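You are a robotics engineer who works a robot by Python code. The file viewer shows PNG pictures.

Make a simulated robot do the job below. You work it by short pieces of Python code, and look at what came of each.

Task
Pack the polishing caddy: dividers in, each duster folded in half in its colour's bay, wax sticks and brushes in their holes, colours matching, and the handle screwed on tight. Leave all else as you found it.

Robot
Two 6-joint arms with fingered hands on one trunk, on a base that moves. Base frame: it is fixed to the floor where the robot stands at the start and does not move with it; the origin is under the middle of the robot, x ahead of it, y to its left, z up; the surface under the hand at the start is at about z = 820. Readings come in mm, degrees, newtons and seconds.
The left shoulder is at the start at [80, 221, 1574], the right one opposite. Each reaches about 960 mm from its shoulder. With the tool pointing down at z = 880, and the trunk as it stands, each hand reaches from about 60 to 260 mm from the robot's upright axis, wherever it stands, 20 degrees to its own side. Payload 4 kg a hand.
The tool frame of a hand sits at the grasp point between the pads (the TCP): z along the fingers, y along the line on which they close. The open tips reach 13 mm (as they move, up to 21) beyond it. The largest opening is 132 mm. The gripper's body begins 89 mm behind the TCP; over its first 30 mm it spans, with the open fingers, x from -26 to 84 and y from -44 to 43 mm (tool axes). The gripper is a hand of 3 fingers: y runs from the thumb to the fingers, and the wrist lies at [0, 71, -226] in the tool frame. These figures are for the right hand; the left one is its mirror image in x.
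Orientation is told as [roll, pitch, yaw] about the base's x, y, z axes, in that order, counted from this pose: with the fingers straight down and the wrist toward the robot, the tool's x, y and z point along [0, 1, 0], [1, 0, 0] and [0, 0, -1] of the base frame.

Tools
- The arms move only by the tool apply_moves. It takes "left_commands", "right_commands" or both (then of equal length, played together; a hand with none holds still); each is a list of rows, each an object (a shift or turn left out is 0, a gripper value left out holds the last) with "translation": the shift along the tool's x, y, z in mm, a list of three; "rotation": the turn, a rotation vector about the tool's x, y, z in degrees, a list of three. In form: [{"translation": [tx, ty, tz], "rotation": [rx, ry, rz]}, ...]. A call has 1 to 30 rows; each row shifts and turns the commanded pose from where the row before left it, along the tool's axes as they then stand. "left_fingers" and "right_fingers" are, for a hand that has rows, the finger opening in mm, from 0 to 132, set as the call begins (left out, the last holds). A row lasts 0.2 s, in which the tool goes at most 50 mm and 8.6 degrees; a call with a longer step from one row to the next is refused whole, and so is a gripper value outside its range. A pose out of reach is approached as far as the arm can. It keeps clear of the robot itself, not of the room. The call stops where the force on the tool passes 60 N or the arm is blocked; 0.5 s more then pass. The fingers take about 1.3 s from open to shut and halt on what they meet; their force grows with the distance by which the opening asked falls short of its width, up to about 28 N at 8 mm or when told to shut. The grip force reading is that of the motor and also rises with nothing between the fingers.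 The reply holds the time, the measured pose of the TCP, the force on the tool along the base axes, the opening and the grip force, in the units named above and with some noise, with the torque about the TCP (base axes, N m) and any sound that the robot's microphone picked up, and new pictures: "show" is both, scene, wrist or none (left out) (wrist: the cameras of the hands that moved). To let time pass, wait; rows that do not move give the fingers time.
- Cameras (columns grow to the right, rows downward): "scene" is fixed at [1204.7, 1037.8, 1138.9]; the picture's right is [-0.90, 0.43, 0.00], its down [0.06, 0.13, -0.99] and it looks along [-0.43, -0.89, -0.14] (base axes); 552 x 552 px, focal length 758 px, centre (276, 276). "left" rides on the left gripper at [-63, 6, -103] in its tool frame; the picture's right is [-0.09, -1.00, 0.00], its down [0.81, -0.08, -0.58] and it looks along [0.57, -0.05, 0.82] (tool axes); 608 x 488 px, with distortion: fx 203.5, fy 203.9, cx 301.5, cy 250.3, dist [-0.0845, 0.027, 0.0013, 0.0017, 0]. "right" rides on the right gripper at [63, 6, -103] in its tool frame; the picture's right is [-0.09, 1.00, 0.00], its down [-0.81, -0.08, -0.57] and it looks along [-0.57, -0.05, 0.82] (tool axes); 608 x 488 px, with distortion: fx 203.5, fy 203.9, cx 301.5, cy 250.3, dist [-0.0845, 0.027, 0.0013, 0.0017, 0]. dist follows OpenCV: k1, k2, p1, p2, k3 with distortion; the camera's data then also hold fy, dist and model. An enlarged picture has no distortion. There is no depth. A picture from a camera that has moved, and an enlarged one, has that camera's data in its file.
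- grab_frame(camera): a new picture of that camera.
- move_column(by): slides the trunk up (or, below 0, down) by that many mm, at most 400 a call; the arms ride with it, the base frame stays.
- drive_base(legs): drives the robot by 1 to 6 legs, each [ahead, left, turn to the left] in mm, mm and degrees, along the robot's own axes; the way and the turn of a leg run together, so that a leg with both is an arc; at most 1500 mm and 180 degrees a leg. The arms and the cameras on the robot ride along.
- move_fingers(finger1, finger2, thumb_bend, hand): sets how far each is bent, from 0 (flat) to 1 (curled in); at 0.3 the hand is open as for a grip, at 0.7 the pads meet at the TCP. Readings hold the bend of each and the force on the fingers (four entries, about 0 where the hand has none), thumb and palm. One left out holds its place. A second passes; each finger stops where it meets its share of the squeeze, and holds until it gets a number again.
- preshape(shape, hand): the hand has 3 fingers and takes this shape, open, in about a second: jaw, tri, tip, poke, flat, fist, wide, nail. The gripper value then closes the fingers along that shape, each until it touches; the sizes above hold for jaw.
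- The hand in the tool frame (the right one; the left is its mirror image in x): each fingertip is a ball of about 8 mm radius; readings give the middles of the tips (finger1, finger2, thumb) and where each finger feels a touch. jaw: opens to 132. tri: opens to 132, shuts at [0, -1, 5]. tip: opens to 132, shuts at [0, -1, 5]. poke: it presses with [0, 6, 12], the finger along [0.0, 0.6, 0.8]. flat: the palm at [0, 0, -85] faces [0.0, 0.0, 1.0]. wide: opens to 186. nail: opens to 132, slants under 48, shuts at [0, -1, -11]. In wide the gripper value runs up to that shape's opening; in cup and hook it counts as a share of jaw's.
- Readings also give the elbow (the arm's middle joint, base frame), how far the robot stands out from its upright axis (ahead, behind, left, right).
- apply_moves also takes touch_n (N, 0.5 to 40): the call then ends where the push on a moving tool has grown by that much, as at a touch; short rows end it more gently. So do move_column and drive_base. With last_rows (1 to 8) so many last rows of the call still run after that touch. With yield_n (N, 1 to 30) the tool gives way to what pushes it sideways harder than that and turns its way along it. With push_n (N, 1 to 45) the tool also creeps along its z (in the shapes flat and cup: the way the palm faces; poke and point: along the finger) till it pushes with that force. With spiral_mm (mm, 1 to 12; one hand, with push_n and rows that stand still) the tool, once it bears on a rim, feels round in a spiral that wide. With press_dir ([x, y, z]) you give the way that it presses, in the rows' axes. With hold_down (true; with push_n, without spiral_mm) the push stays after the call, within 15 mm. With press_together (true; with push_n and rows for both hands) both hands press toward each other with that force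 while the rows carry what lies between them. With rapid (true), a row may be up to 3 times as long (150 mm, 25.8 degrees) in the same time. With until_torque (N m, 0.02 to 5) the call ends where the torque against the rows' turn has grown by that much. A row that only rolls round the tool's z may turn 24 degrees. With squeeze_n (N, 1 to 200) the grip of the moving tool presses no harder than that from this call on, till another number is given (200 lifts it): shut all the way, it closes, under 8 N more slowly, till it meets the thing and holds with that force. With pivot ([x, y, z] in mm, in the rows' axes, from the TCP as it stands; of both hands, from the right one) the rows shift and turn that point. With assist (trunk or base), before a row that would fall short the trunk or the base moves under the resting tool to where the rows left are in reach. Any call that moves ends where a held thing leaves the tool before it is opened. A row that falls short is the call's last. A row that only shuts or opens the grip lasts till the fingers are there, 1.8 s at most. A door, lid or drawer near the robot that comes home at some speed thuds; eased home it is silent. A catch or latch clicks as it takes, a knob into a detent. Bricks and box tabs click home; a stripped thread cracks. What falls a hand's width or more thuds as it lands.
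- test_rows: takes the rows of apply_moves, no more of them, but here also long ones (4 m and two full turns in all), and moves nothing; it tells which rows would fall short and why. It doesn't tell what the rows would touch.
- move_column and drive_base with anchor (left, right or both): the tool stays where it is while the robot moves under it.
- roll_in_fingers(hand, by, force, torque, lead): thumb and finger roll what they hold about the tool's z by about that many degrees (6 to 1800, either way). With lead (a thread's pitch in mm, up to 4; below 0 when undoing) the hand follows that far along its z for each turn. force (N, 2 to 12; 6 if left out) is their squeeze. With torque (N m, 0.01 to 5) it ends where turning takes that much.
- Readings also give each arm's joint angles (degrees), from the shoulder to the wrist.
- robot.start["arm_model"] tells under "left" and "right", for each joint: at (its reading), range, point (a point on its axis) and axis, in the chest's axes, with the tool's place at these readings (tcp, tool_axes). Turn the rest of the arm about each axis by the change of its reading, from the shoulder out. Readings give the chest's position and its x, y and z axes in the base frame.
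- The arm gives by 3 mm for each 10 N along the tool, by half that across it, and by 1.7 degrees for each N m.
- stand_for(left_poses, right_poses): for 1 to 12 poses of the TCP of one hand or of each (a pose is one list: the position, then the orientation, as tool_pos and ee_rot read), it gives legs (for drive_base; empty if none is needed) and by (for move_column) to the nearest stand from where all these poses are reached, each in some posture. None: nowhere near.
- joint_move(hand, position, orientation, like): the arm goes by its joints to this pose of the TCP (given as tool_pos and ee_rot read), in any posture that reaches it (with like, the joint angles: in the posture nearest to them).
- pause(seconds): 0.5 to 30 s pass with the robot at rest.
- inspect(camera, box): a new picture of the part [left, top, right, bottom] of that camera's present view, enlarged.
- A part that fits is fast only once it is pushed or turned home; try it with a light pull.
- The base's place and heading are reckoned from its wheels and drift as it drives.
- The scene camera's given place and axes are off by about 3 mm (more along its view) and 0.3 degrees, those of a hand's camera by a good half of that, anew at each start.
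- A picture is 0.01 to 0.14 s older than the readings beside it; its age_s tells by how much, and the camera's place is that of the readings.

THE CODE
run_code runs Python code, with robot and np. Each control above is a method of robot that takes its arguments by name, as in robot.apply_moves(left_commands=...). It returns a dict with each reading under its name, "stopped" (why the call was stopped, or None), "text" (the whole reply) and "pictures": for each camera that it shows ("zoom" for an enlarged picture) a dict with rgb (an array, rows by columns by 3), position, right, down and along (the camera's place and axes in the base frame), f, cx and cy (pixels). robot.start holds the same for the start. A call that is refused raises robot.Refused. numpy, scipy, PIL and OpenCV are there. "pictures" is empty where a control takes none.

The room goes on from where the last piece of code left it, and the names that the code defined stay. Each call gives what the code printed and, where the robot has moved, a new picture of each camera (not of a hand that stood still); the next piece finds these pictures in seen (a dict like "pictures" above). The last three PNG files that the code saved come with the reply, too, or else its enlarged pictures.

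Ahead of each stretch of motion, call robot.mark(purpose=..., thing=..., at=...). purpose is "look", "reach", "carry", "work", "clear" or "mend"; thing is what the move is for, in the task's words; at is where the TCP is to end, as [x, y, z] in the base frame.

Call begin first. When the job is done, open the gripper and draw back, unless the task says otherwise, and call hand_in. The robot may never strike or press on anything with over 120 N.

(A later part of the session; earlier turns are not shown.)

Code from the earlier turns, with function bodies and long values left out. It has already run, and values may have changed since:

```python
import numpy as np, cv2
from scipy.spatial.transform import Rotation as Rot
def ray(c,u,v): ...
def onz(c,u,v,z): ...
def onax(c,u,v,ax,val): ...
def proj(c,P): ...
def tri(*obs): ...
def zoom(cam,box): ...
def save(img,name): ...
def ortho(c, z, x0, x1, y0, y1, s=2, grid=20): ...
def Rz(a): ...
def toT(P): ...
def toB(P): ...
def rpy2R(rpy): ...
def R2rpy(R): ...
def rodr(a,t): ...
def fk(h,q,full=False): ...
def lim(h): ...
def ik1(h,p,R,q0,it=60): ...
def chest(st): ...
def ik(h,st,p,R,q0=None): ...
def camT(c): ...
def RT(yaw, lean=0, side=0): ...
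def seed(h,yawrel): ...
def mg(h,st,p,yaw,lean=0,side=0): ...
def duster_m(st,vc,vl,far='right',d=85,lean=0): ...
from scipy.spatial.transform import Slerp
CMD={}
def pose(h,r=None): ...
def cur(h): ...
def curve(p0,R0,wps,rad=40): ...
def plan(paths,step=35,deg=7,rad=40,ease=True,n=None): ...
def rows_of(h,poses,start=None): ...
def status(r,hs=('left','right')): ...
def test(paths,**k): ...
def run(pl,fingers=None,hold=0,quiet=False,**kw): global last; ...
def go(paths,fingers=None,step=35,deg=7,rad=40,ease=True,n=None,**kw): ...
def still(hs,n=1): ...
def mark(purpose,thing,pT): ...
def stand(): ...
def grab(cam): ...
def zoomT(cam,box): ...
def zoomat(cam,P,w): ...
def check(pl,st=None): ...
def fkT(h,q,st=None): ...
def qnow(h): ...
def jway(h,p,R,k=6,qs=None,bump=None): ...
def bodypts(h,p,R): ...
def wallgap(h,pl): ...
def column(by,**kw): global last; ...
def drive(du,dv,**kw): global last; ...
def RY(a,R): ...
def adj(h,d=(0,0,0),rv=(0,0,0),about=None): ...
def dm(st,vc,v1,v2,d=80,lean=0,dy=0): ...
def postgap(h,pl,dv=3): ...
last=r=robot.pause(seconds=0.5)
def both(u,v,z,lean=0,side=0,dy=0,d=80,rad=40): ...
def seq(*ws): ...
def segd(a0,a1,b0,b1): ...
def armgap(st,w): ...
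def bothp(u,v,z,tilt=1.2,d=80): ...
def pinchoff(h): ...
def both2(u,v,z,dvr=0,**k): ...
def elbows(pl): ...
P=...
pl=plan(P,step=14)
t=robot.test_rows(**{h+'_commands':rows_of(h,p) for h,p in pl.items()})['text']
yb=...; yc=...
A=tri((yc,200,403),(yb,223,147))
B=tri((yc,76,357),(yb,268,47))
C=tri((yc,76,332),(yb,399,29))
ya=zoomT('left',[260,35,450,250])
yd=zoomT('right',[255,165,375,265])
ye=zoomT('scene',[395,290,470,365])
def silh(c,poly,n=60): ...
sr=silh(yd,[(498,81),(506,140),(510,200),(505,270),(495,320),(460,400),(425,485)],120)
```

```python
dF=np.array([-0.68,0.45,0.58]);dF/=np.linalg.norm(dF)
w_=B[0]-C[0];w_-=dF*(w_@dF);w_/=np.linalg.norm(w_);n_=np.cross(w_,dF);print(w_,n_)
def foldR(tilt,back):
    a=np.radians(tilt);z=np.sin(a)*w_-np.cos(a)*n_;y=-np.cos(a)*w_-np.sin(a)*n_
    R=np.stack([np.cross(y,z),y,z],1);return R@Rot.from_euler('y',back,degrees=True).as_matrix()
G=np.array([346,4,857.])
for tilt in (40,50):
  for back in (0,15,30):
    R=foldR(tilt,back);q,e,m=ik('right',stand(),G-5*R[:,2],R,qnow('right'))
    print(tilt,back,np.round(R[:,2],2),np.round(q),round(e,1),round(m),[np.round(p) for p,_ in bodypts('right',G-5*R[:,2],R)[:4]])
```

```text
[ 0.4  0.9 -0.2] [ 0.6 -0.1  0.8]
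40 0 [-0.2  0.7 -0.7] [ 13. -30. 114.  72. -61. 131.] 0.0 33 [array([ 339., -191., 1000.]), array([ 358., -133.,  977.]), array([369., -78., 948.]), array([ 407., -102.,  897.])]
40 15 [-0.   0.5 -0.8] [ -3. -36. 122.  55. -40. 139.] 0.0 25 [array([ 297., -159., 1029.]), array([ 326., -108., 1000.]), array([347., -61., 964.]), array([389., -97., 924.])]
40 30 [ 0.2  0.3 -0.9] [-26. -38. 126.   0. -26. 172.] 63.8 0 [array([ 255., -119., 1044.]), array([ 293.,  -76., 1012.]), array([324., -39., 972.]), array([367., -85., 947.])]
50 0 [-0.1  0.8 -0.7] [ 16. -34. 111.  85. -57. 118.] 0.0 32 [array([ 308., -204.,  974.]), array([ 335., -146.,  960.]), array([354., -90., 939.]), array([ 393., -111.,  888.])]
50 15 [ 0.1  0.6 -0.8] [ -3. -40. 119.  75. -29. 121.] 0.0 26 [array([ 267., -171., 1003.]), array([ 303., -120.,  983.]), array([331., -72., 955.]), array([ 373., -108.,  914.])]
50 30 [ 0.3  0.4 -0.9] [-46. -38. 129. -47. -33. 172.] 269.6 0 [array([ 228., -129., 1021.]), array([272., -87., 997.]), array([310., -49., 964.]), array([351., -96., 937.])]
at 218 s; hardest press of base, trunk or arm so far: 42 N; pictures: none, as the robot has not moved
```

```python
Rf=foldR(42,4);Tf=G-5*Rf[:,2]
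P={'right':[([385,-15,908],Rot.from_rotvec(Rot.from_matrix(Rf@cur('right')[1].T).as_rotvec()*0.55).as_matrix()@cur('right')[1]),(Tf-42*Rf[:,2],Rf)]}
pl=plan(P,step=14);check(pl);elbows(pl)
t=robot.test_rows(**{h+'_commands':rows_of(h,p) for h,p in pl.items()})['text'];print(t)
if 'every row is in reach' in t:
    r=run(pl,fingers={'right':56})
    yb=zoomT('right',[170,130,450,355]);ya=zoomT('left',[260,20,480,240])
```

```text
right [22, 23, 23, 22, 22, 22, 23, 25, 25] q end [ 20. -34. 122.  70. -65. 131.]
right elbow/wrist v [(-237, -58), (-244, -79), (-249, -108), (-251, -134), (-250, -157), (-246, -179), (-239, -196), (-231, -208), (-226, -213)]
right hand would fall short: row 8, 9 (row 8: the arm would meet the robot's body; short by 8.0 mm and 5.0 degrees; the last pose is in reach with the trunk moved by 150.0 mm; with assist the robot looks for a place from which the rows are in reach)
right fingertips at the last pose, as now bent (base frame): [[286.0, -172.0, 866.0], [276.0, -153.0, 878.0], [356.0, -139.0, 907.0]]
at 218 s; hardest press of base, trunk or arm so far: 42 N; pictures: scene
```

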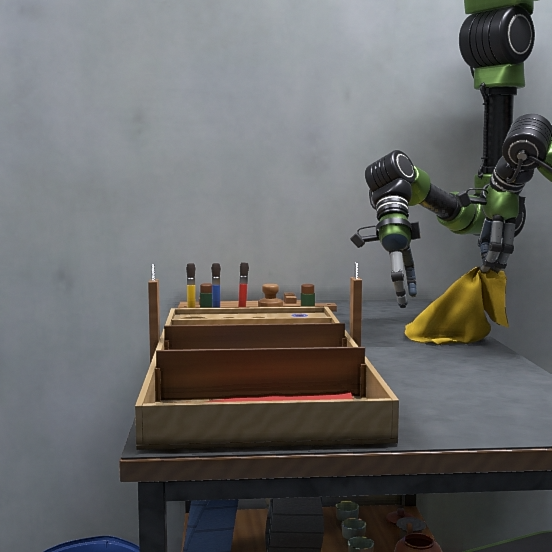

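```python
for back in (-6,-12):
    Rf=foldR(40,back);Tf=G-5*Rf[:,2]
    P={'right':[([387,-15,908],Rot.from_rotvec(Rot.from_matrix(Rf@cur('right')[1].T).as_rotvec()*0.55).as_matrix()@cur('right')[1]),(Tf-40*Rf[:,2],Rf)]}
    pl=plan(P,step=14);check(pl)
    t=robot.test_rows(right_commands=rows_of('right',pl['right']+[(Tf,Rf)]))['text'];print(t,[np.round(p) for p,_ in bodypts('right',Tf,Rf)[:4]])
    if 'every row is in reach' in t:
        r=run(pl,fingers={'right':56})
        yb=zoomT('right',[170,130,450,355]);ya=zoomT('left',[260,20,480,240])
        break
```

```text
right [22, 23, 24, 25, 25, 26, 28, 30, 32, 33] q end [ 24. -27. 114.  74. -77. 134.]
right hand would fall short: row 8, 9, 10 (row 8: the arm would meet the robot's body; short by 6.0 mm and 3.0 degrees; the last pose is in reach with the trunk moved by 50.0 mm; with assist the robot looks for a place from which the rows are in reach)
right fingertips at the last pose, as now bent (base frame): [[291.0, -144.0, 833.0], [281.0, -129.0, 849.0], [362.0, -111.0, 874.0]] [array([ 355., -201.,  985.]), array([ 371., -140.,  966.]), array([378., -84., 940.]), array([ 413., -102.,  885.])]
right [23, 23, 25, 26, 27, 29, 31, 34, 34, 33] q end [ 27. -24. 109.  78. -82. 134.]
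right hand would fall short: row 11 (row 11: the arm would meet the robot's body; short by 26.0 mm and 0.0 degrees; the last pose is in reach with the trunk moved by 50.0 mm; with assist the robot looks for a place from which the rows are in reach)
right fingertips at the last pose, as now bent (base frame): [[291.0, -143.0, 833.0], [281.0, -130.0, 850.0], [362.0, -112.0, 874.0]] [array([ 370., -209.,  968.]), array([ 383., -147.,  953.]), array([386., -88., 931.]), array([ 419., -101.,  873.])]
at 218 s; hardest press of base, trunk or arm so far: 42 N; pictures: scene
```

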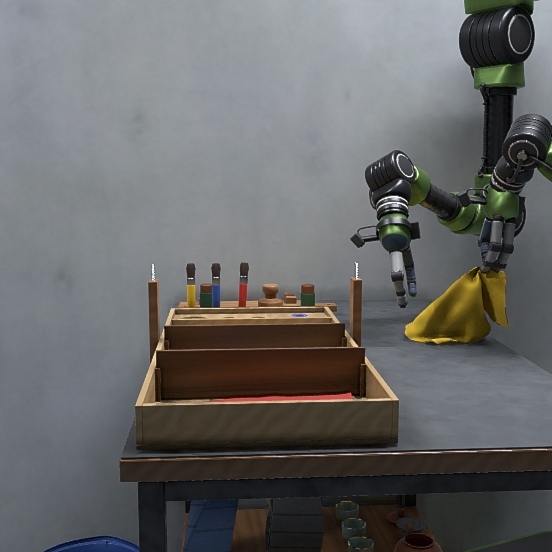

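```python
r=column(70,anchor='both')
CMD.clear()
Rf=foldR(42,0);Tf=G-5*Rf[:,2]
P={'right':[([387,-15,908],Rot.from_rotvec(Rot.from_matrix(Rf@cur('right')[1].T).as_rotvec()*0.55).as_matrix()@cur('right')[1]),(Tf-40*Rf[:,2],Rf)]}
pl=plan(P,step=14);check(pl)
t=robot.test_rows(right_commands=rows_of('right',pl['right']+[(Tf,Rf)]))['text'];print(t)
if 'every row is in reach' in t:
    r=run(pl,fingers={'right':56})
    yb=zoomT('right',[170,130,450,355]);ya=zoomT('left',[260,20,480,240])
```

```text
left T [255.7  66.7 965.1] rpy [-7.8  0.6 91.7] F [-0.7 -0.1 -0.1] M [-0.  1.  3.] w 6.8 gf 28.3 q [-34. -22. 129.  37. -88. 106.]  err [-0.3 -1.3 -0.9] [-0.3  0.2 -0.3]
right T [399.   20.8 904.9] rpy [  -9.7   -3.1 -107.5] F [ 0.6 -1.3  0.9] M [-0. -2.  4.] w 69.0 gf 0.1 q [-12. -10. 110.  29. -75. 144.]  err [-1.   0.8 -0.1] [0.  0.2 0.2]
t 219.4 stopped None chest z 1486.8 ['hardest press of base, trunk or arm so far: 42 N']
right [29, 30, 33, 34, 35, 36, 39, 38, 37] q end [ 22. -29. 105.  76. -67. 120.]
right hand would fall short: row 7, 8, 9 (row 7: the arm would meet the robot's body; short by 4.0 mm and 2.0 degrees; another posture of the arm reaches the last pose; with assist the robot looks for a place from which the rows are in reach)
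right fingertips at the last pose, as now bent (base frame): [[291.0, -145.0, 834.0], [281.0, -128.0, 847.0], [362.0, -114.0, 876.0]]
at 219 s; hardest press of base, trunk or arm so far: 42 N; pictures: scene
```

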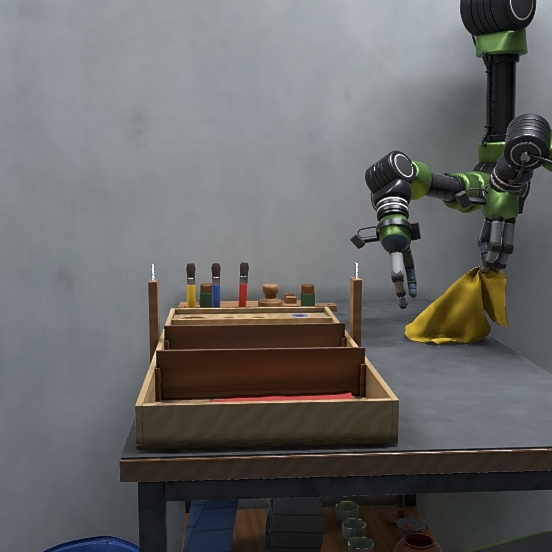

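```python
for back in (-4,-8,-12):
    Rf=foldR(42,back);Tf=G-5*Rf[:,2]
    P={'right':[([390,-10,908],Rot.from_rotvec(Rot.from_matrix(Rf@cur('right')[1].T).as_rotvec()*0.55).as_matrix()@cur('right')[1]),(Tf-36*Rf[:,2]+[5,0,0],Rf)]}
    pl=plan(P,step=14);check(pl)
    t=robot.test_rows(right_commands=rows_of('right',pl['right']+[(Tf,Rf)]))['text'];print(back,t)
    if 'every row is in reach' in t:
        r=run(pl,fingers={'right':56})
        yb=zoomT('right',[170,130,450,355]);ya=zoomT('left',[260,20,480,240])
        break
```

```text
right [29, 30, 32, 35, 36, 38, 40, 42, 41, 40] q end [ 24. -26. 101.  78. -71. 120.]
-4 right hand would fall short: row 8, 9, 10 (row 8: the arm would meet the robot's body; short by 4.0 mm and 2.0 degrees; another posture of the arm reaches the last pose; with assist the robot looks for a place from which the rows are in reach)
right fingertips at the last pose, as now bent (base frame): [[291.0, -144.0, 833.0], [281.0, -129.0, 848.0], [362.0, -114.0, 876.0]]
right [29, 30, 33, 35, 38, 39, 42, 42, 41, 40] q end [ 26. -23.  97.  80. -75. 121.]
-8 right hand would fall short: row 11 (row 11: the arm would meet the robot's body; short by 11.0 mm and 0.0 degrees; the last pose is in reach with the trunk moved by 50.0 mm; with assist the robot looks for a place from which the rows are in reach)
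right fingertips at the last pose, as now bent (base frame): [[292.0, -144.0, 833.0], [281.0, -129.0, 849.0], [362.0, -114.0, 876.0]]
right [29, 30, 33, 36, 38, 41, 40, 39, 37, 36] q end [ 27. -21.  93.  82. -79. 121.]
-12 every row is in reach
right fingertips at the last pose, as now bent (base frame): [[291.0, -143.0, 832.0], [281.0, -130.0, 849.0], [362.0, -114.0, 876.0]]
right T [365.8 -28.4 882. ] rpy [ -50.7   23.2 -140.9] F [-0.9 -0.  -0.1] M [ 1. -3.  3.] w 56.0 gf 0.1 q [ 27. -20.  93.  82. -78. 121.]  err [ 2.5 -1.3  1.2] [ 0.  -0.4 -0.1]
t 222.7 stopped None chest z 1486.5 ["right joints allow a turn about the tool's z of: [20.0, -60.0]", 'hardest press of base, trunk or arm so far: 42 N']
at 223 s; hardest press of base, trunk or arm so far: 42 N; pictures: scene, right, 375_zoom.png, 376_zoom.png
```

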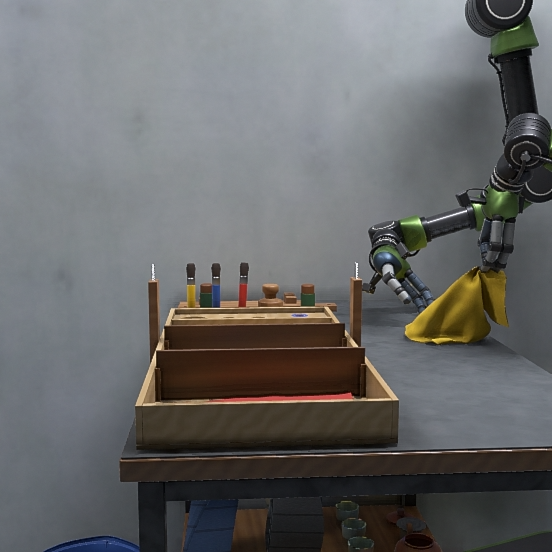

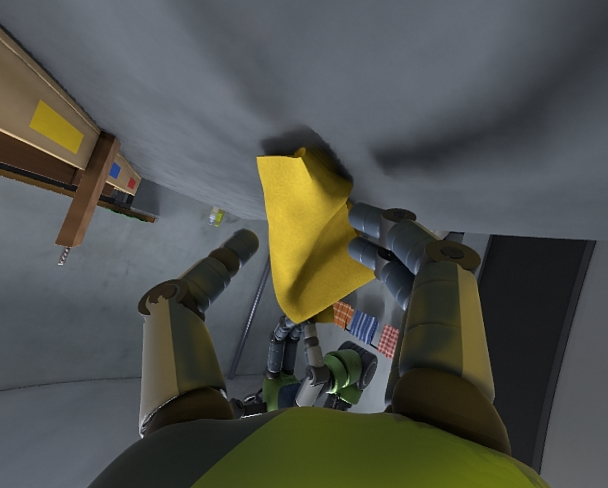

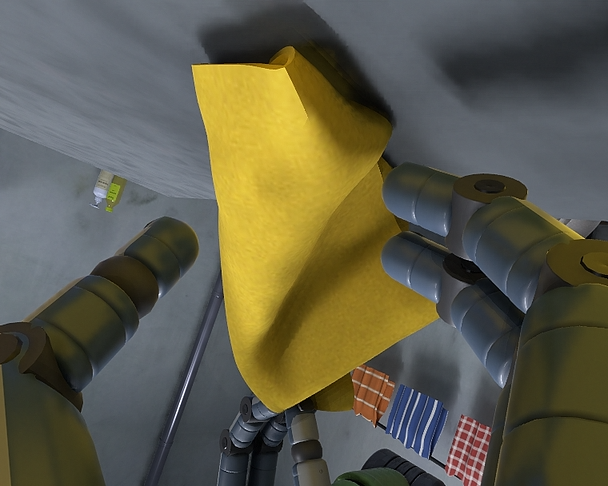

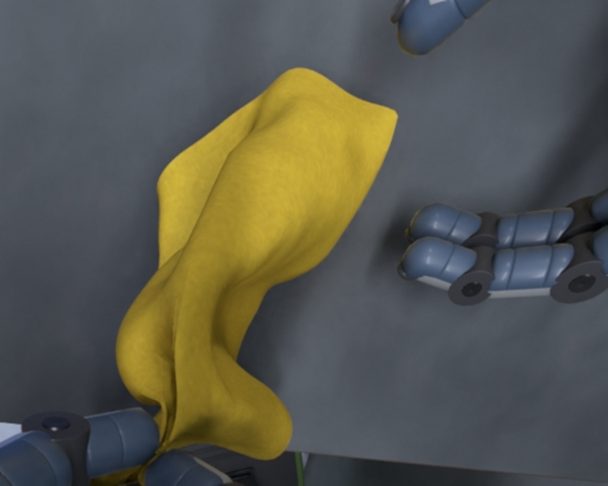

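```python
G2=G+9*dF+7*Rf[:,2];Tf=G2-5*Rf[:,2];print(Tf,Rf.T@(C[0]-Tf),[Tf+Rf@np.array(t) for t in last['right_fingertips']])
CMD.pop('right',None)
pl=plan({'right':[(Tf,Rf)]},step=8,ease=False)
t=robot.test_rows(right_commands=rows_of('right',pl['right']))['text'];print(t)
r=run(pl,touch_n=4)
yb=zoomT('right',[170,130,450,355]);ya=zoomT('left',[260,20,480,240])
```

```text
[339.3   9.6 861.1] [ 54.7   0.2 -27. ] [array([320.7, -10.7, 837. ]), array([304.8,  -3.7, 852.7]), array([363.7,  35. , 873.1])]
every row is in reach
right fingertips at the last pose, as now bent (base frame): [[292.0, -127.0, 836.0], [280.0, -115.0, 852.0], [350.0, -101.0, 873.0]]
right T [337.1  10.8 860.8] rpy [ -51.    22.7 -140.9] F [ 1.4 -0.6  0.2] M [ 2. -0.  2.] w 56.0 gf 0.0 q [ 16. -22.  91.  86. -68. 118.]  err [-2.2  1.2 -0.3] [-0.1  0.1  0.1]
t 225.2 stopped None chest z 1486.5 ["right joints allow a turn about the tool's z of: [40.0, -80.0]", 'hardest press of base, trunk or arm so far: 42 N']
at 225 s; hardest press of base, trunk or arm so far: 42 N; pictures: scene, right, 380_zoom.png, 381_zoom.png
```

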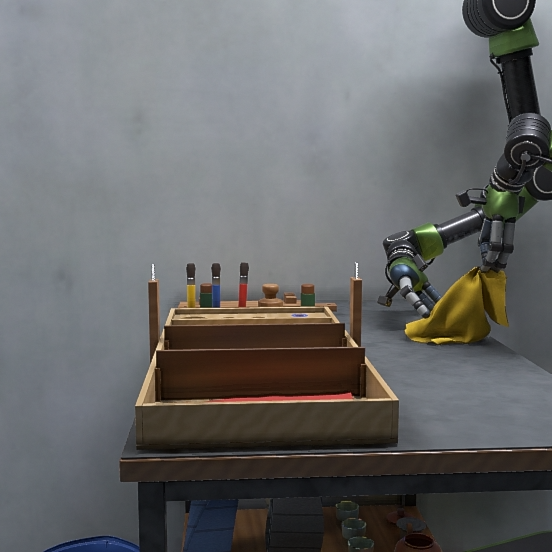

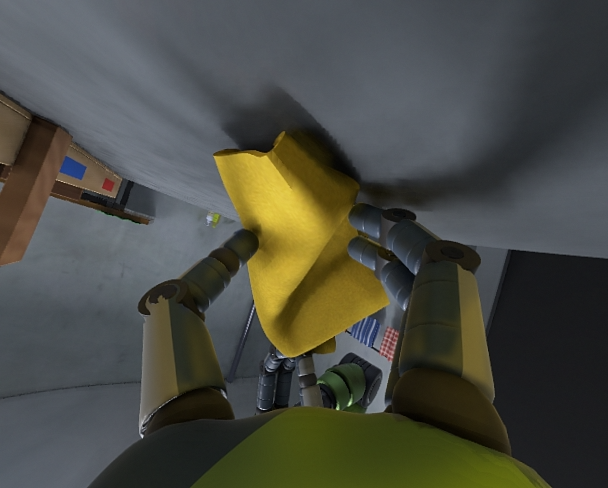

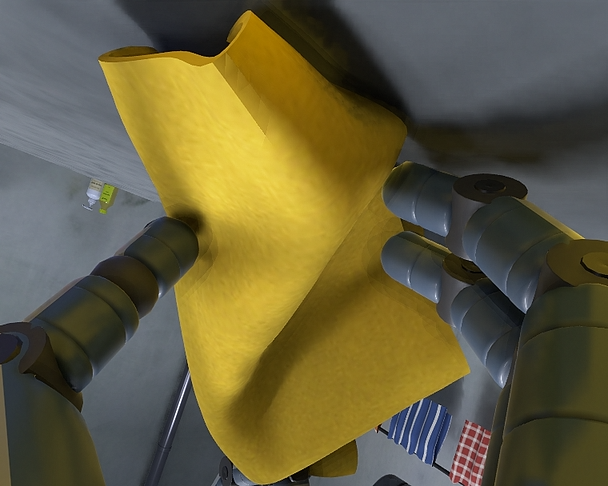

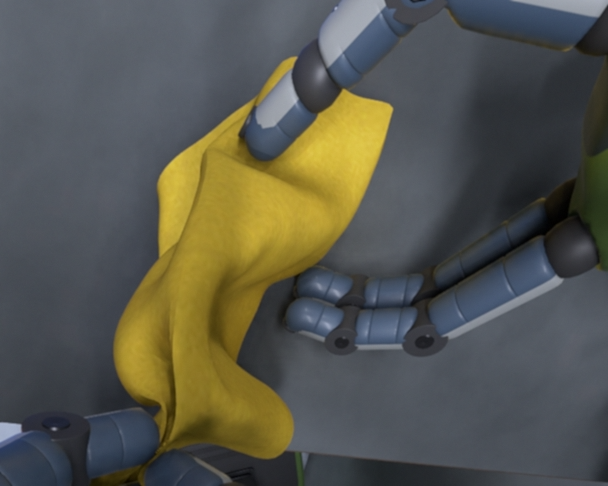

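```python
r=run(still(['right'],6),fingers={'right':0});print(r['right_fingertips'])
yb=zoomT('right',[170,110,450,335]);ya=zoomT('left',[260,20,480,240])
```

```text
right T [337.3  10.9 861. ] rpy [ -51.    22.7 -140.9] F [ 0.1  0.3 -0.4] M [0. 2. 1.] w 14.2 gf 0.1 q [ 16. -22.  91.  86. -68. 118.]  err [-2.   1.3 -0.1] [-0.1  0.1  0.1]
t 227.0 stopped None chest z 1486.5 ["right joints allow a turn about the tool's z of: [40.0, -80.0]", 'hardest press of base, trunk or arm so far: 42 N']
[[12.2, 14.8, 5.0], [-11.8, 11.6, 4.4], [-0.2, -15.8, 4.4]]
at 227 s; hardest press of base, trunk or arm so far: 42 N; pictures: scene, right, 384_zoom.png, 385_zoom.png
```

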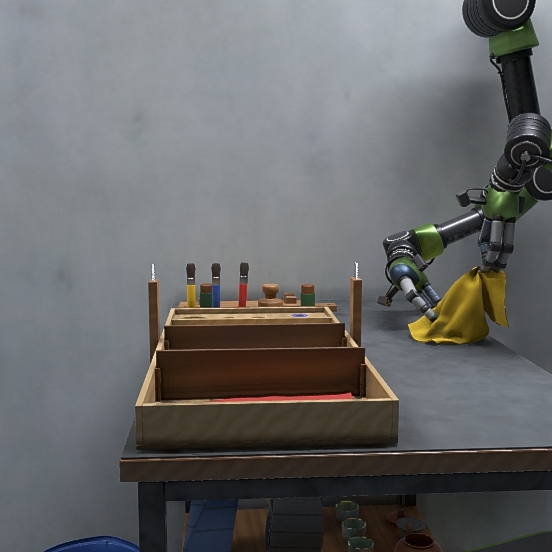

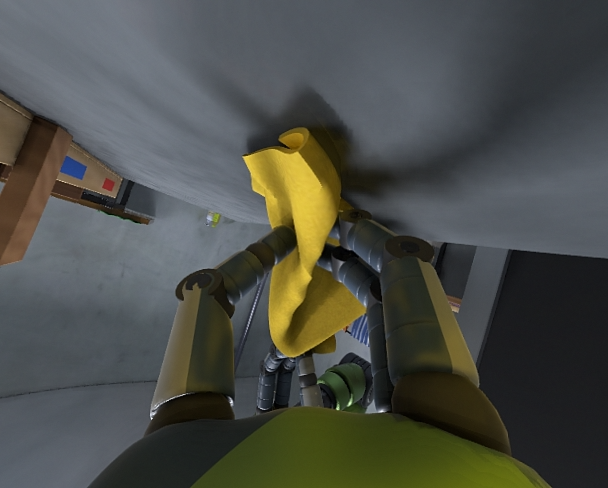

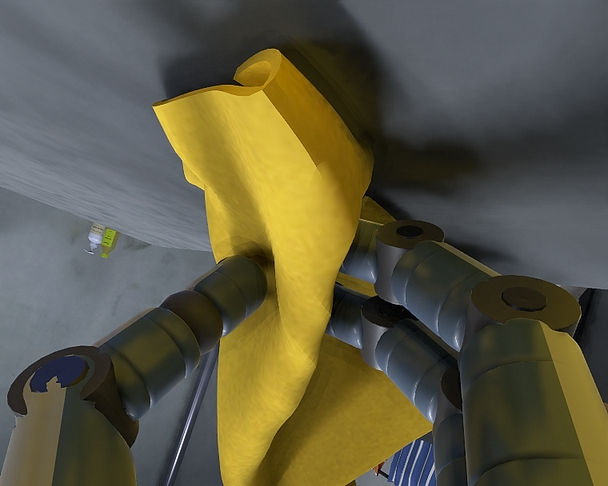

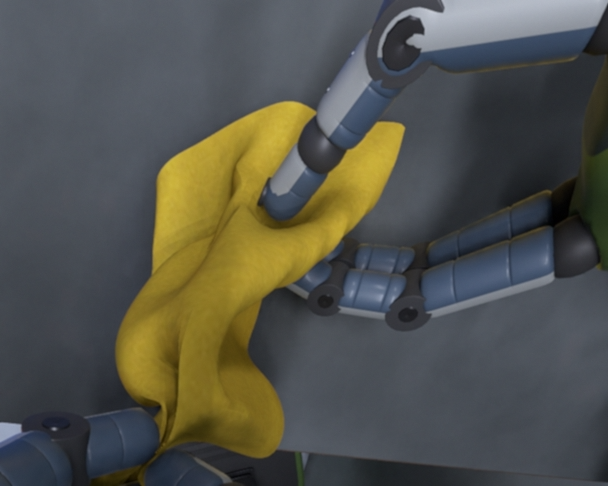

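```python
last=r=robot.pause(seconds=0.5);status(r);print(r['right_fingertips'])
CMD.clear()
OFF={h:pinchoff(h) for h in('right','left')}
pp={h:cur(h)[0]+cur(h)[1]@OFF[h] for h in OFF};print(OFF,pp)
wE=both(378,25,996,7,0,6,d=74);ws={h:[] for h in wE}
e0=pp['right']-pp['left'];l0=np.linalg.norm(e0)
for s in (0.25,0.5,0.75,1):
    L_=pp['left']+(np.array([304,25,996])-pp['left'])*s
    e=e0/l0*(1-s)+np.array([1,0,0])*s;e=e/np.linalg.norm(e)*(l0+(148-l0)*s)
    for h,q in(('left',L_),('right',L_+e)):
        R=Slerp([0,1],Rot.from_matrix([cur(h)[1],wE[h][1]]))(s).as_matrix();ws[h].append((q-R@OFF[h],R))
pl=plan(ws,step=16,deg=6);check(pl)
t=robot.test_rows(**{h+'_commands':rows_of(h,p) for h,p in pl.items()})['text'];print(t)
if 'every row is in reach' in t and r['right_grip_force']>10:
    mark('carry','yellow duster',[745,170,866])
    r=run(pl)
    c=zoomT('scene',[320,220,520,420]);save(c['rgb'],'c.png')
```

```text
left T [254.6  67.4 965.8] rpy [-7.9  0.6 91.9] F [ 0.2  0.1 -0.4] M [-2.  1.  7.] w 6.8 gf 28.0 q [-34. -22. 129.  37. -88. 106.] 
right T [337.3  10.9 861. ] rpy [ -51.    22.7 -140.9] F [ 1.2 -0.9 -0.3] M [-4.  1.  2.] w 0.0 gf 28.1 q [ 16. -22.  91.  86. -68. 118.]  err [-2.   1.3 -0.1] [-0.1  0.1  0.1]
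t 229.0 stopped None chest z 1486.5 ['hardest press of base, trunk or arm so far: 42 N']
[[11.6, 3.6, 4.8], [-12.1, 4.6, 5.4], [-0.3, -9.6, 4.2]]
{'right': array([ 0. , -2.8,  5. ]), 'left': array([ 0. , -0.2,  5. ])} {'right': array([337.7,  16.3, 859.2]), 'left': array([255.3,  67.1, 960.9])}
right [43, 44, 44, 44, 41, 38, 36, 33, 31, 28, 26, 25, 23, 23] q end [-12.  -9. 124.  26. -83. 132.]
left [18, 18, 18, 18, 18, 18, 19, 19, 19, 19, 20, 20, 20, 20] q end [-41. -12. 127.  34. -90. 120.]
every row is in reach
left fingertips at the last pose, as now bent (base frame): [[306.0, -86.0, 998.0], [283.0, -82.0, 996.0], [291.0, -95.0, 999.0]]
right fingertips at the last pose, as now bent (base frame): [[437.0, -156.0, 997.0], [416.0, -145.0, 993.0], [432.0, -138.0, 997.0]]
right T [ 452.    20.9 1000.5] rpy [  6.7   0.8 -96.2] F [-0.5 -0.2 -1.3] M [-2.  2. -3.] w 0.0 gf 27.7 q [-12.  -8. 124.  26. -83. 132.]  err [ 0.9 -1.4 -0.4] [ 0.1  0.3 -0.2]
left T [ 304.8   25.7 1001. ] rpy [-7.   0.5 95.8] F [0.1 0.3 0.3] M [ 1. -4.  4.] w 6.9 gf 27.9 q [-41. -11. 126.  34. -90. 120.]  err [1.4 0.5 0. ] [ 0.2 -0.  -0.2]
t 232.2 stopped None chest z 1485.9 ["left joints allow a turn about the tool's z of: [40.0, -40.0]", "right joints allow a turn about the tool's z of: [30.0, -50.0]", 'hardest press of base, trunk or arm so far: 42 N']
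at 232 s; hardest press of base, trunk or arm so far: 42 N; pictures: scene, right, left, c.png
```

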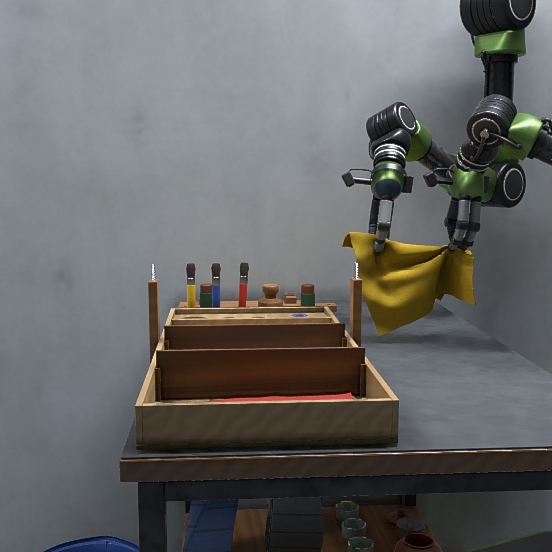

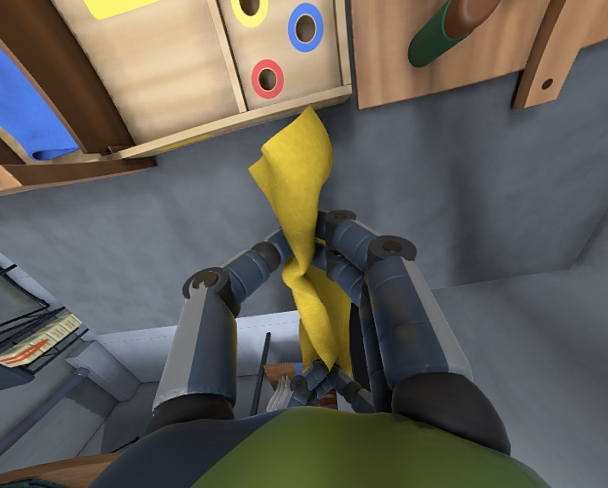

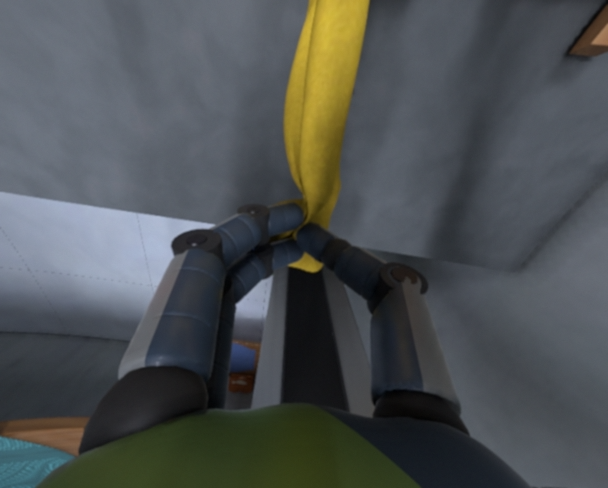

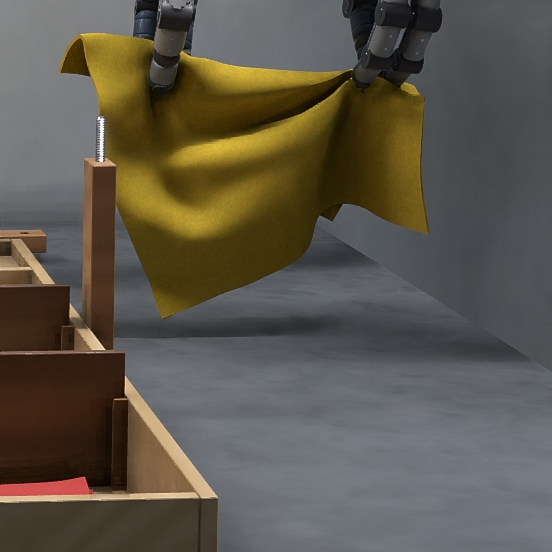

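```python
print('low corner',onax(c,163,318,1,45),'crest',onax(c,80,35,1,30),'flap',onax(c,62,72,1,15))
def two(L_,R_,yl=94,yr=-96,leanl=7,leanr=5,sider=0,rad=25):
    Rl,Rr=RT(yl,leanl),RT(yr,leanr,sider)
    print(round(np.linalg.norm(np.array(L_)-R_)),end=' ')
    return {'left':(np.array(L_,float)-Rl@OFF['left'],Rl,rad),'right':(np.array(R_,float)-Rr@OFF['right'],Rr,rad)}
P=seq(two([304,172,1000],[452,175,1000],rad=12),two([297,145,975],[440,125,950],yr=-102),two([283,70,950],[418,30,905],yl=90,yr=-108,leanr=0),
      two([264,-18,932],[386,-82,876],yl=88,yr=-112,leanl=3,leanr=-4,rad=5),two([264,-15,918],[390,-62,855],yl=88,yr=-110,leanl=3,leanr=-4,rad=8),two([265,-14,908],[393,-50,840],yl=88,yr=-108,leanl=3,leanr=-3))
pl=plan(P,step=20);print(len(pl['left']));check(pl);print(postgap('right',pl))
t=robot.test_rows(**{h+'_commands':rows_of(h,p[:30]) for h,p in pl.items()})['text'];print(t)
```

```text
low corner [449.8  45.  834.2] crest [ 506.3   30.  1024.3] flap [515.7  15.  998.1]
148 147 148 149 149 149 27
right [23, 25, 27, 29, 31, 29, 27, 26, 25, 24, 24, 24, 24, 25, 26, 27, 28, 30, 32, 31, 31, 30, 30, 31, 35, 37, 38] q end [ -3. -21. 109.  33. -65. 125.]
left [20, 19, 19, 18, 16, 14, 11, 8, 8, 10, 12, 14, 15, 17, 19, 21, 22, 23, 24, 25, 26, 27, 28, 30, 31, 32, 33] q end [-49. -14. 114.  35. -80. 115.]
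[167, 154, 137, 121, 106, 91, 77, 63, 61, 67, 76, 88, 102, 117, 133, 149, 166, 183, 201, 218, 235, 253, 271, 278, 265, 257, 253]
every row is in reach
left fingertips at the last pose, as now bent (base frame): [[257.0, -110.0, 910.0], [234.0, -103.0, 908.0], [241.0, -117.0, 911.0]]
right fingertips at the last pose, as now bent (base frame): [[352.0, -205.0, 839.0], [333.0, -190.0, 839.0], [351.0, -188.0, 840.0]]
at 233 s; hardest press of base, trunk or arm so far: 42 N; pictures: scene
```

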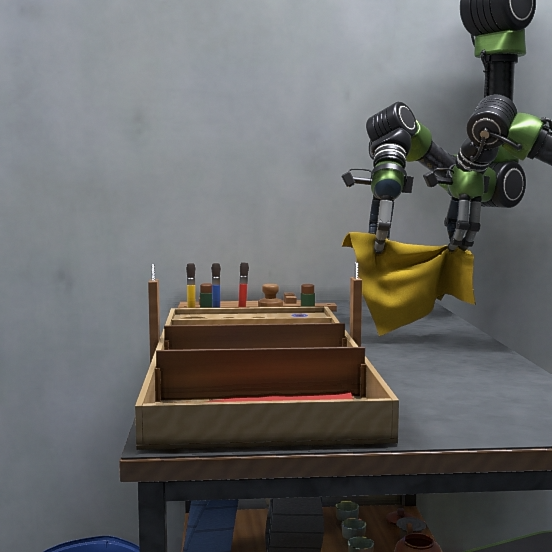

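```python
mark('mend','yellow duster',[386,-82,880])
P4={h:w[:4] for h,w in P.items()}
r=go(P4,step=22)
a=grab('right');b=grab('left')
save(np.hstack([ortho(a,823,200,530,-170,190,1.5,20),ortho(b,823,200,530,-170,190,1.5,20)]),'a.png')
c=zoomT('scene',[360,230,552,420]);save(c['rgb'],'c.png')
```

```text
right T [386.2 -86.7 879.9] rpy [  -3.8   -1.4 -112. ] F [-0.7 -0.5 -0.4] M [ 5. -4.  2.] w 0.0 gf 28.2 q [  4. -24. 117.  33. -71. 127.]  err [ 0.9 -2.2 -1.2] [ 0.1  0.  -0.1]
left T [265.8 -18.1 936.9] rpy [-2.9 -0.1 88.2] F [ 0.  0. -1.] M [-4. -1. -1.] w 6.9 gf 27.6 q [-49. -13. 117.  34. -84. 117.]  err [ 2.1 -0.3 -0.1] [-0.   0.1  0.2]
t 237.8 stopped None chest z 1486.3 ["left joints allow a turn about the tool's z of: [50.0, -40.0]", "right joints allow a turn about the tool's z of: [30.0, -60.0]", 'hardest press of base, trunk or arm so far: 42 N']
at 238 s; hardest press of base, trunk or arm so far: 42 N; pictures: scene, right, left, a.png, c.png
```

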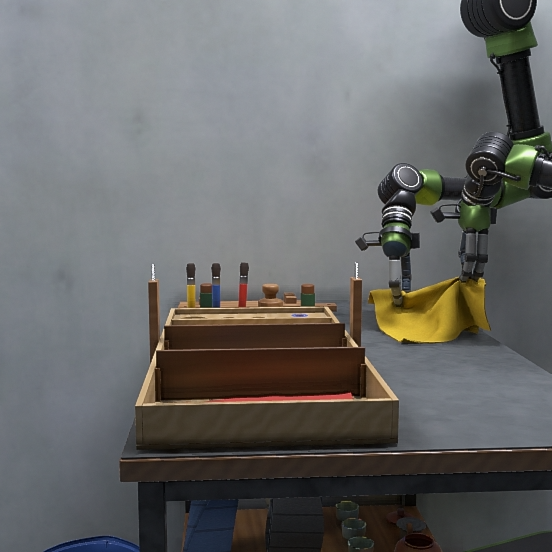

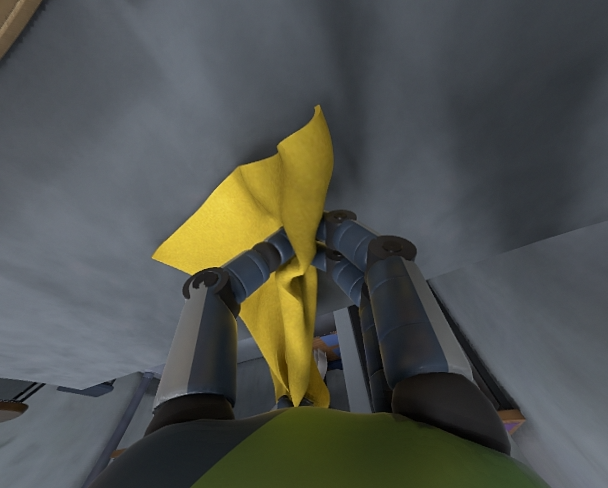

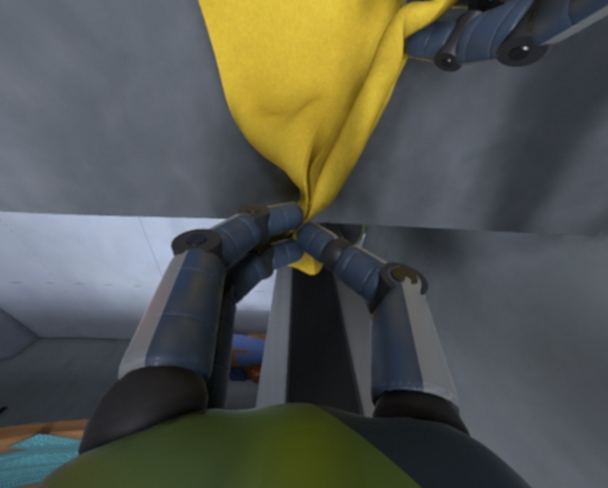

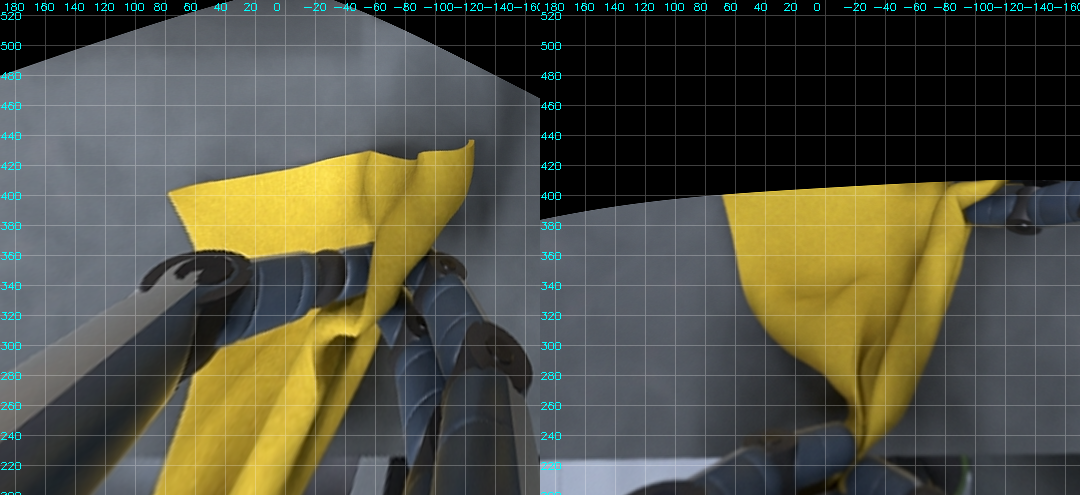

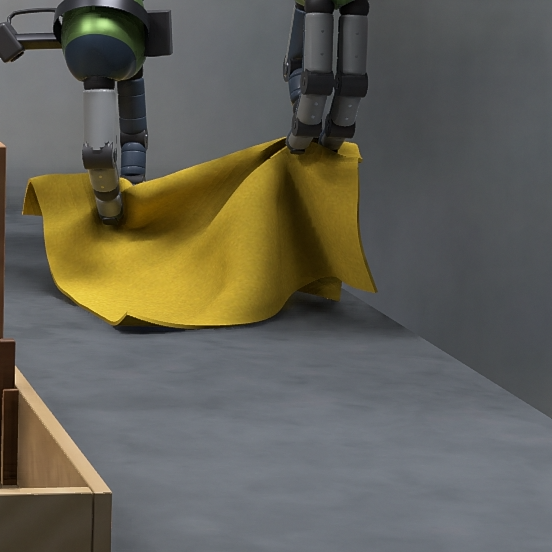

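```python
P=seq(two([267,-30,917],[381,-108,856],yl=88,yr=-112,leanl=3,leanr=-4,sider=-6))
r=go(P,step=10,ease=False,quiet=True)
p,R=cur('right')
r=go({'right':[(p+[0,-2,3],R,2),(p+[5,-8,25],R,10),([398,-70,905],RT(-102,0))]},step=12,ease=False,fingers={'right':46})
a=grab('right');b=grab('left')
save(np.hstack([ortho(a,823,200,530,-200,160,1.5,20),ortho(b,823,200,530,-200,160,1.5,20)]),'a.png')
c=zoomT('scene',[360,230,552,420]);save(c['rgb'],'c.png')
```

```text
151 right T [397.2 -70.2 904.3] rpy [   0.     0.  -101.9] F [-0.4  0.2  0.4] M [-1. -0.  2.] w 46.6 gf 0.0 q [  2. -22. 119.  34. -76. 120.]  err [-0.8 -0.2 -0.7] [-0.   0.   0.1]
t 241.0 stopped None chest z 1486.3 ["right joints allow a turn about the tool's z of: [40.0, -60.0]", 'hardest press of base, trunk or arm so far: 42 N']
at 241 s; hardest press of base, trunk or arm so far: 42 N; pictures: scene, right, left, a.png, c.png
```

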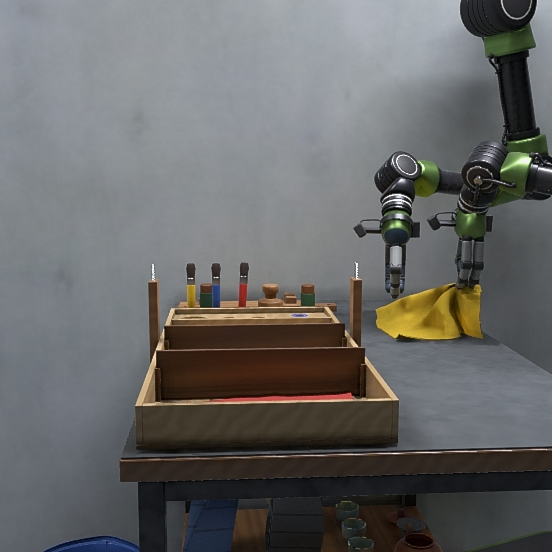

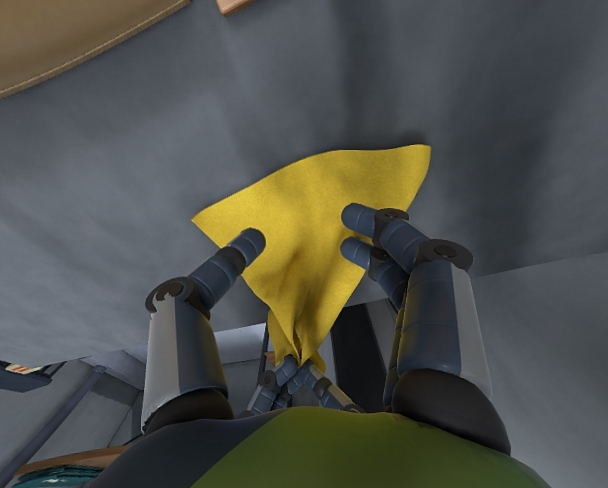

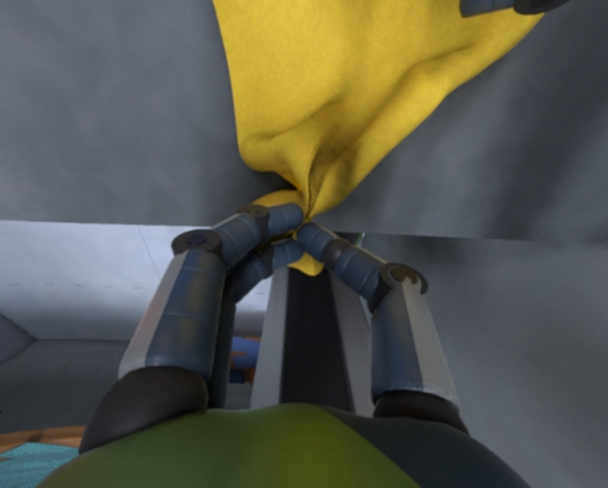

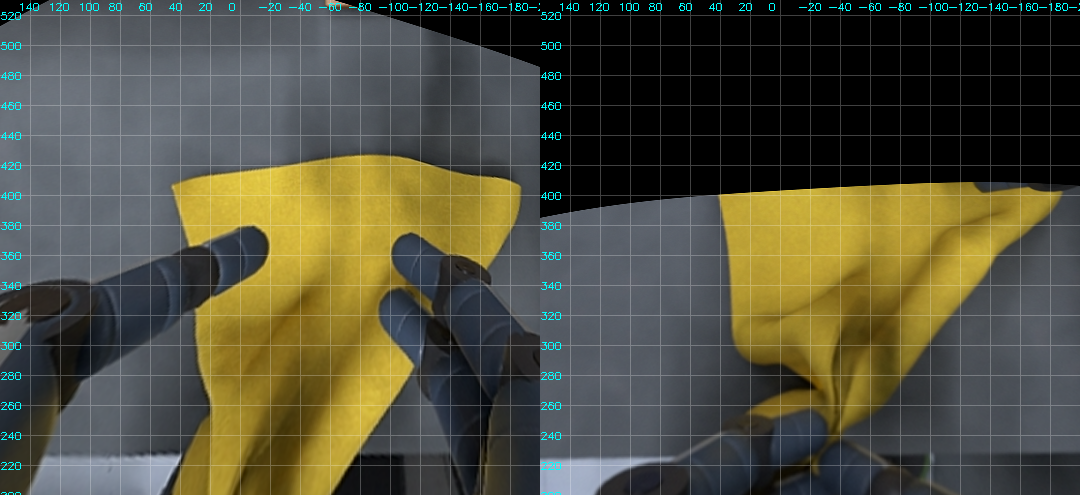

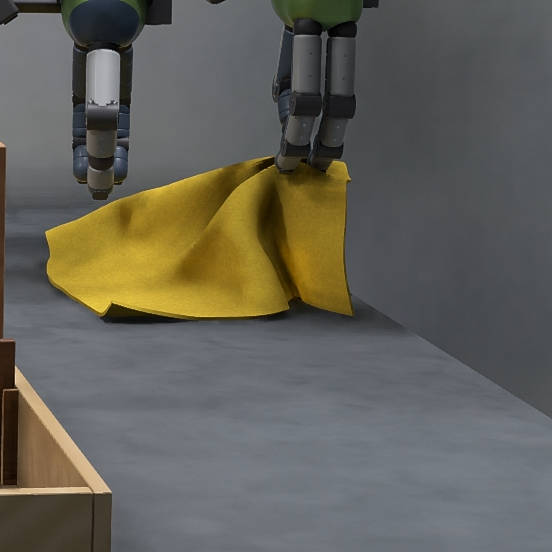

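```python
mark('mend','yellow duster',[390,-70,836])
Rr=Rz(-11)@RT(-90,0,-0.5)
pl_,Rl=cur('left')
P={'right':[([391,-71,870],Rr),([390,-71,843],Rr)],'left':[(pl_+[-1,-2,-8],Rl),(pl_+[-2,-5,-16],Rl)]}
pl=plan(P,step=14);check(pl)
t=robot.test_rows(**{h+'_commands':rows_of(h,p) for h,p in pl.items()})['text'];print(t)
if 'every row is in reach' in t:
    r=run(pl,fingers={'right':62},quiet=True)
    r=run(still(['right'],6),push_n=5);print(toT(r['right_moment'])*100)
    a=grab('right');save(ortho(a,823,260,470,-220,80,2,20),'a.png')
```

```text
right [28, 29, 31, 33, 35, 37, 38] q end [  1. -23. 109.  36. -68. 114.]
left [33, 33, 33, 34, 35, 35, 35] q end [-53. -12. 112.  34. -78. 117.]
every row is in reach
left fingertips at the last pose, as now bent (base frame): [[249.0, -129.0, 903.0], [226.0, -122.0, 901.0], [233.0, -136.0, 904.0]]
right fingertips at the last pose, as now bent (base frame): [[329.0, -243.0, 838.0], [309.0, -230.0, 838.0], [353.0, -183.0, 839.0]]
right T [388.9 -71.8 835.2] rpy [  -0.1   -0.5 -101.1] F [-1.5  0.5  4.5] M [-5.  8. -5.] w 62.2 gf 0.0 q [  1. -22. 108.  36. -67. 113.] 
t 244.1 stopped None chest z 1486.2 ["right joints allow a turn about the tool's z of: [40.0, -70.0]", 'hardest press of base, trunk or arm so far: 42 N']
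[-5.2  7.6 -5. ]
at 244 s; hardest press of base, trunk or arm so far: 42 N; pictures: scene, right, left, a.png
```

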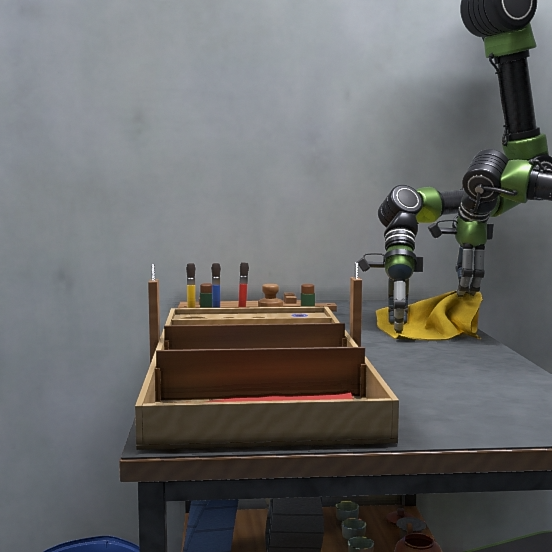

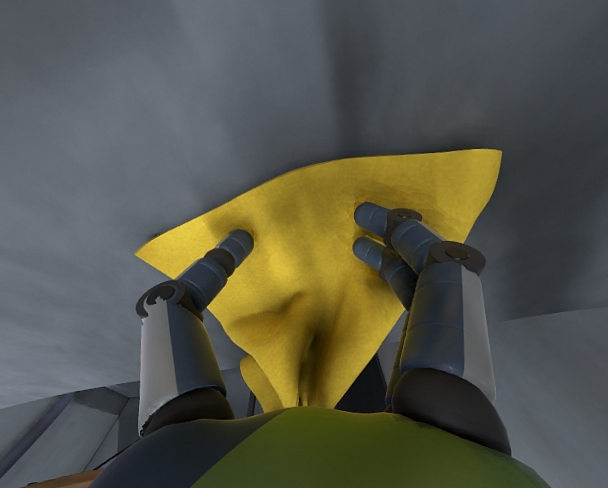

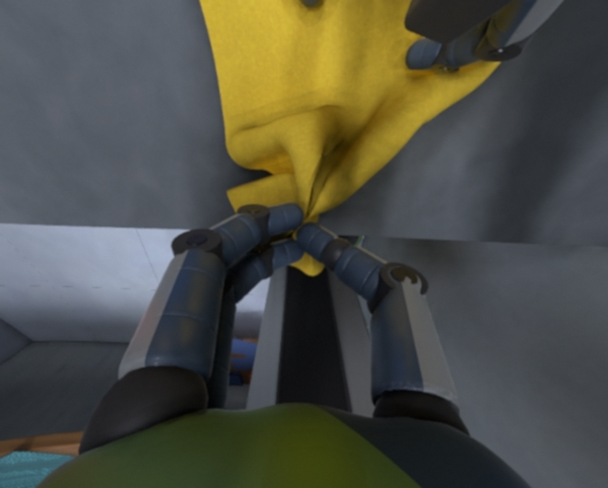

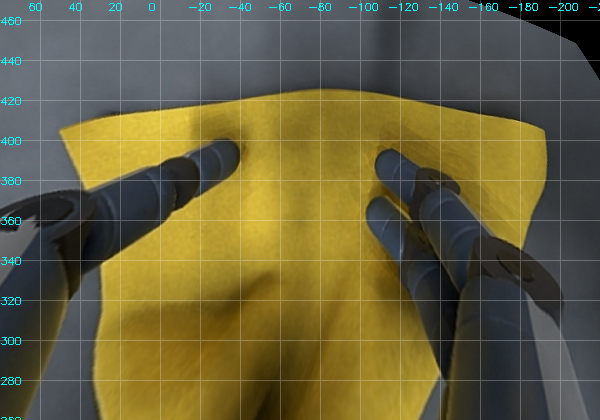

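```python
r=run({'right':[adj('right',rv=(-0.2,0,0))]*3},push_n=6);print(toT(r['right_moment'])*100)
r=run(still(['right'],6),fingers={'right':34},push_n=5);print(r['right_fingertips'])
a=grab('right');save(ortho(a,823,260,470,-220,80,2,20),'a.png')
c=zoomT('right',[215,150,405,300]);save(c['rgb'],'b.png')
c=zoomT('scene',[360,270,500,370]);save(c['rgb'],'c.png')
```

```text
right T [388.8 -71.6 835. ] rpy [  -0.1   -0.6 -101. ] F [-1.7 -0.4  6.2] M [-11.   6.  -3.] w 62.2 gf 0.0 q [  1. -22. 108.  36. -67. 113.] 
t 245.1 stopped None chest z 1486.2 ["right joints allow a turn about the tool's z of: [40.0, -70.0]", 'hardest press of base, trunk or arm so far: 42 N']
[-11.1   6.3  -3. ]
right T [390.2 -71.1 833.4] rpy [   0.    -0.5 -100.9] F [-1.1 -1.2  7.5] M [-6. -0.  0.] w 15.5 gf 1.1 q [  1. -22. 107.  36. -67. 112.] 
t 247.0 stopped None chest z 1486.2 ["right joints allow a turn about the tool's z of: [40.0, -80.0]", 'hardest press of base, trunk or arm so far: 42 N']
[[12.4, 11.1, 2.3], [-11.8, 11.7, 2.7], [0.4, -10.2, 2.0]]
at 247 s; hardest press of base, trunk or arm so far: 42 N; pictures: scene, right, a.png, b.png, c.png
```

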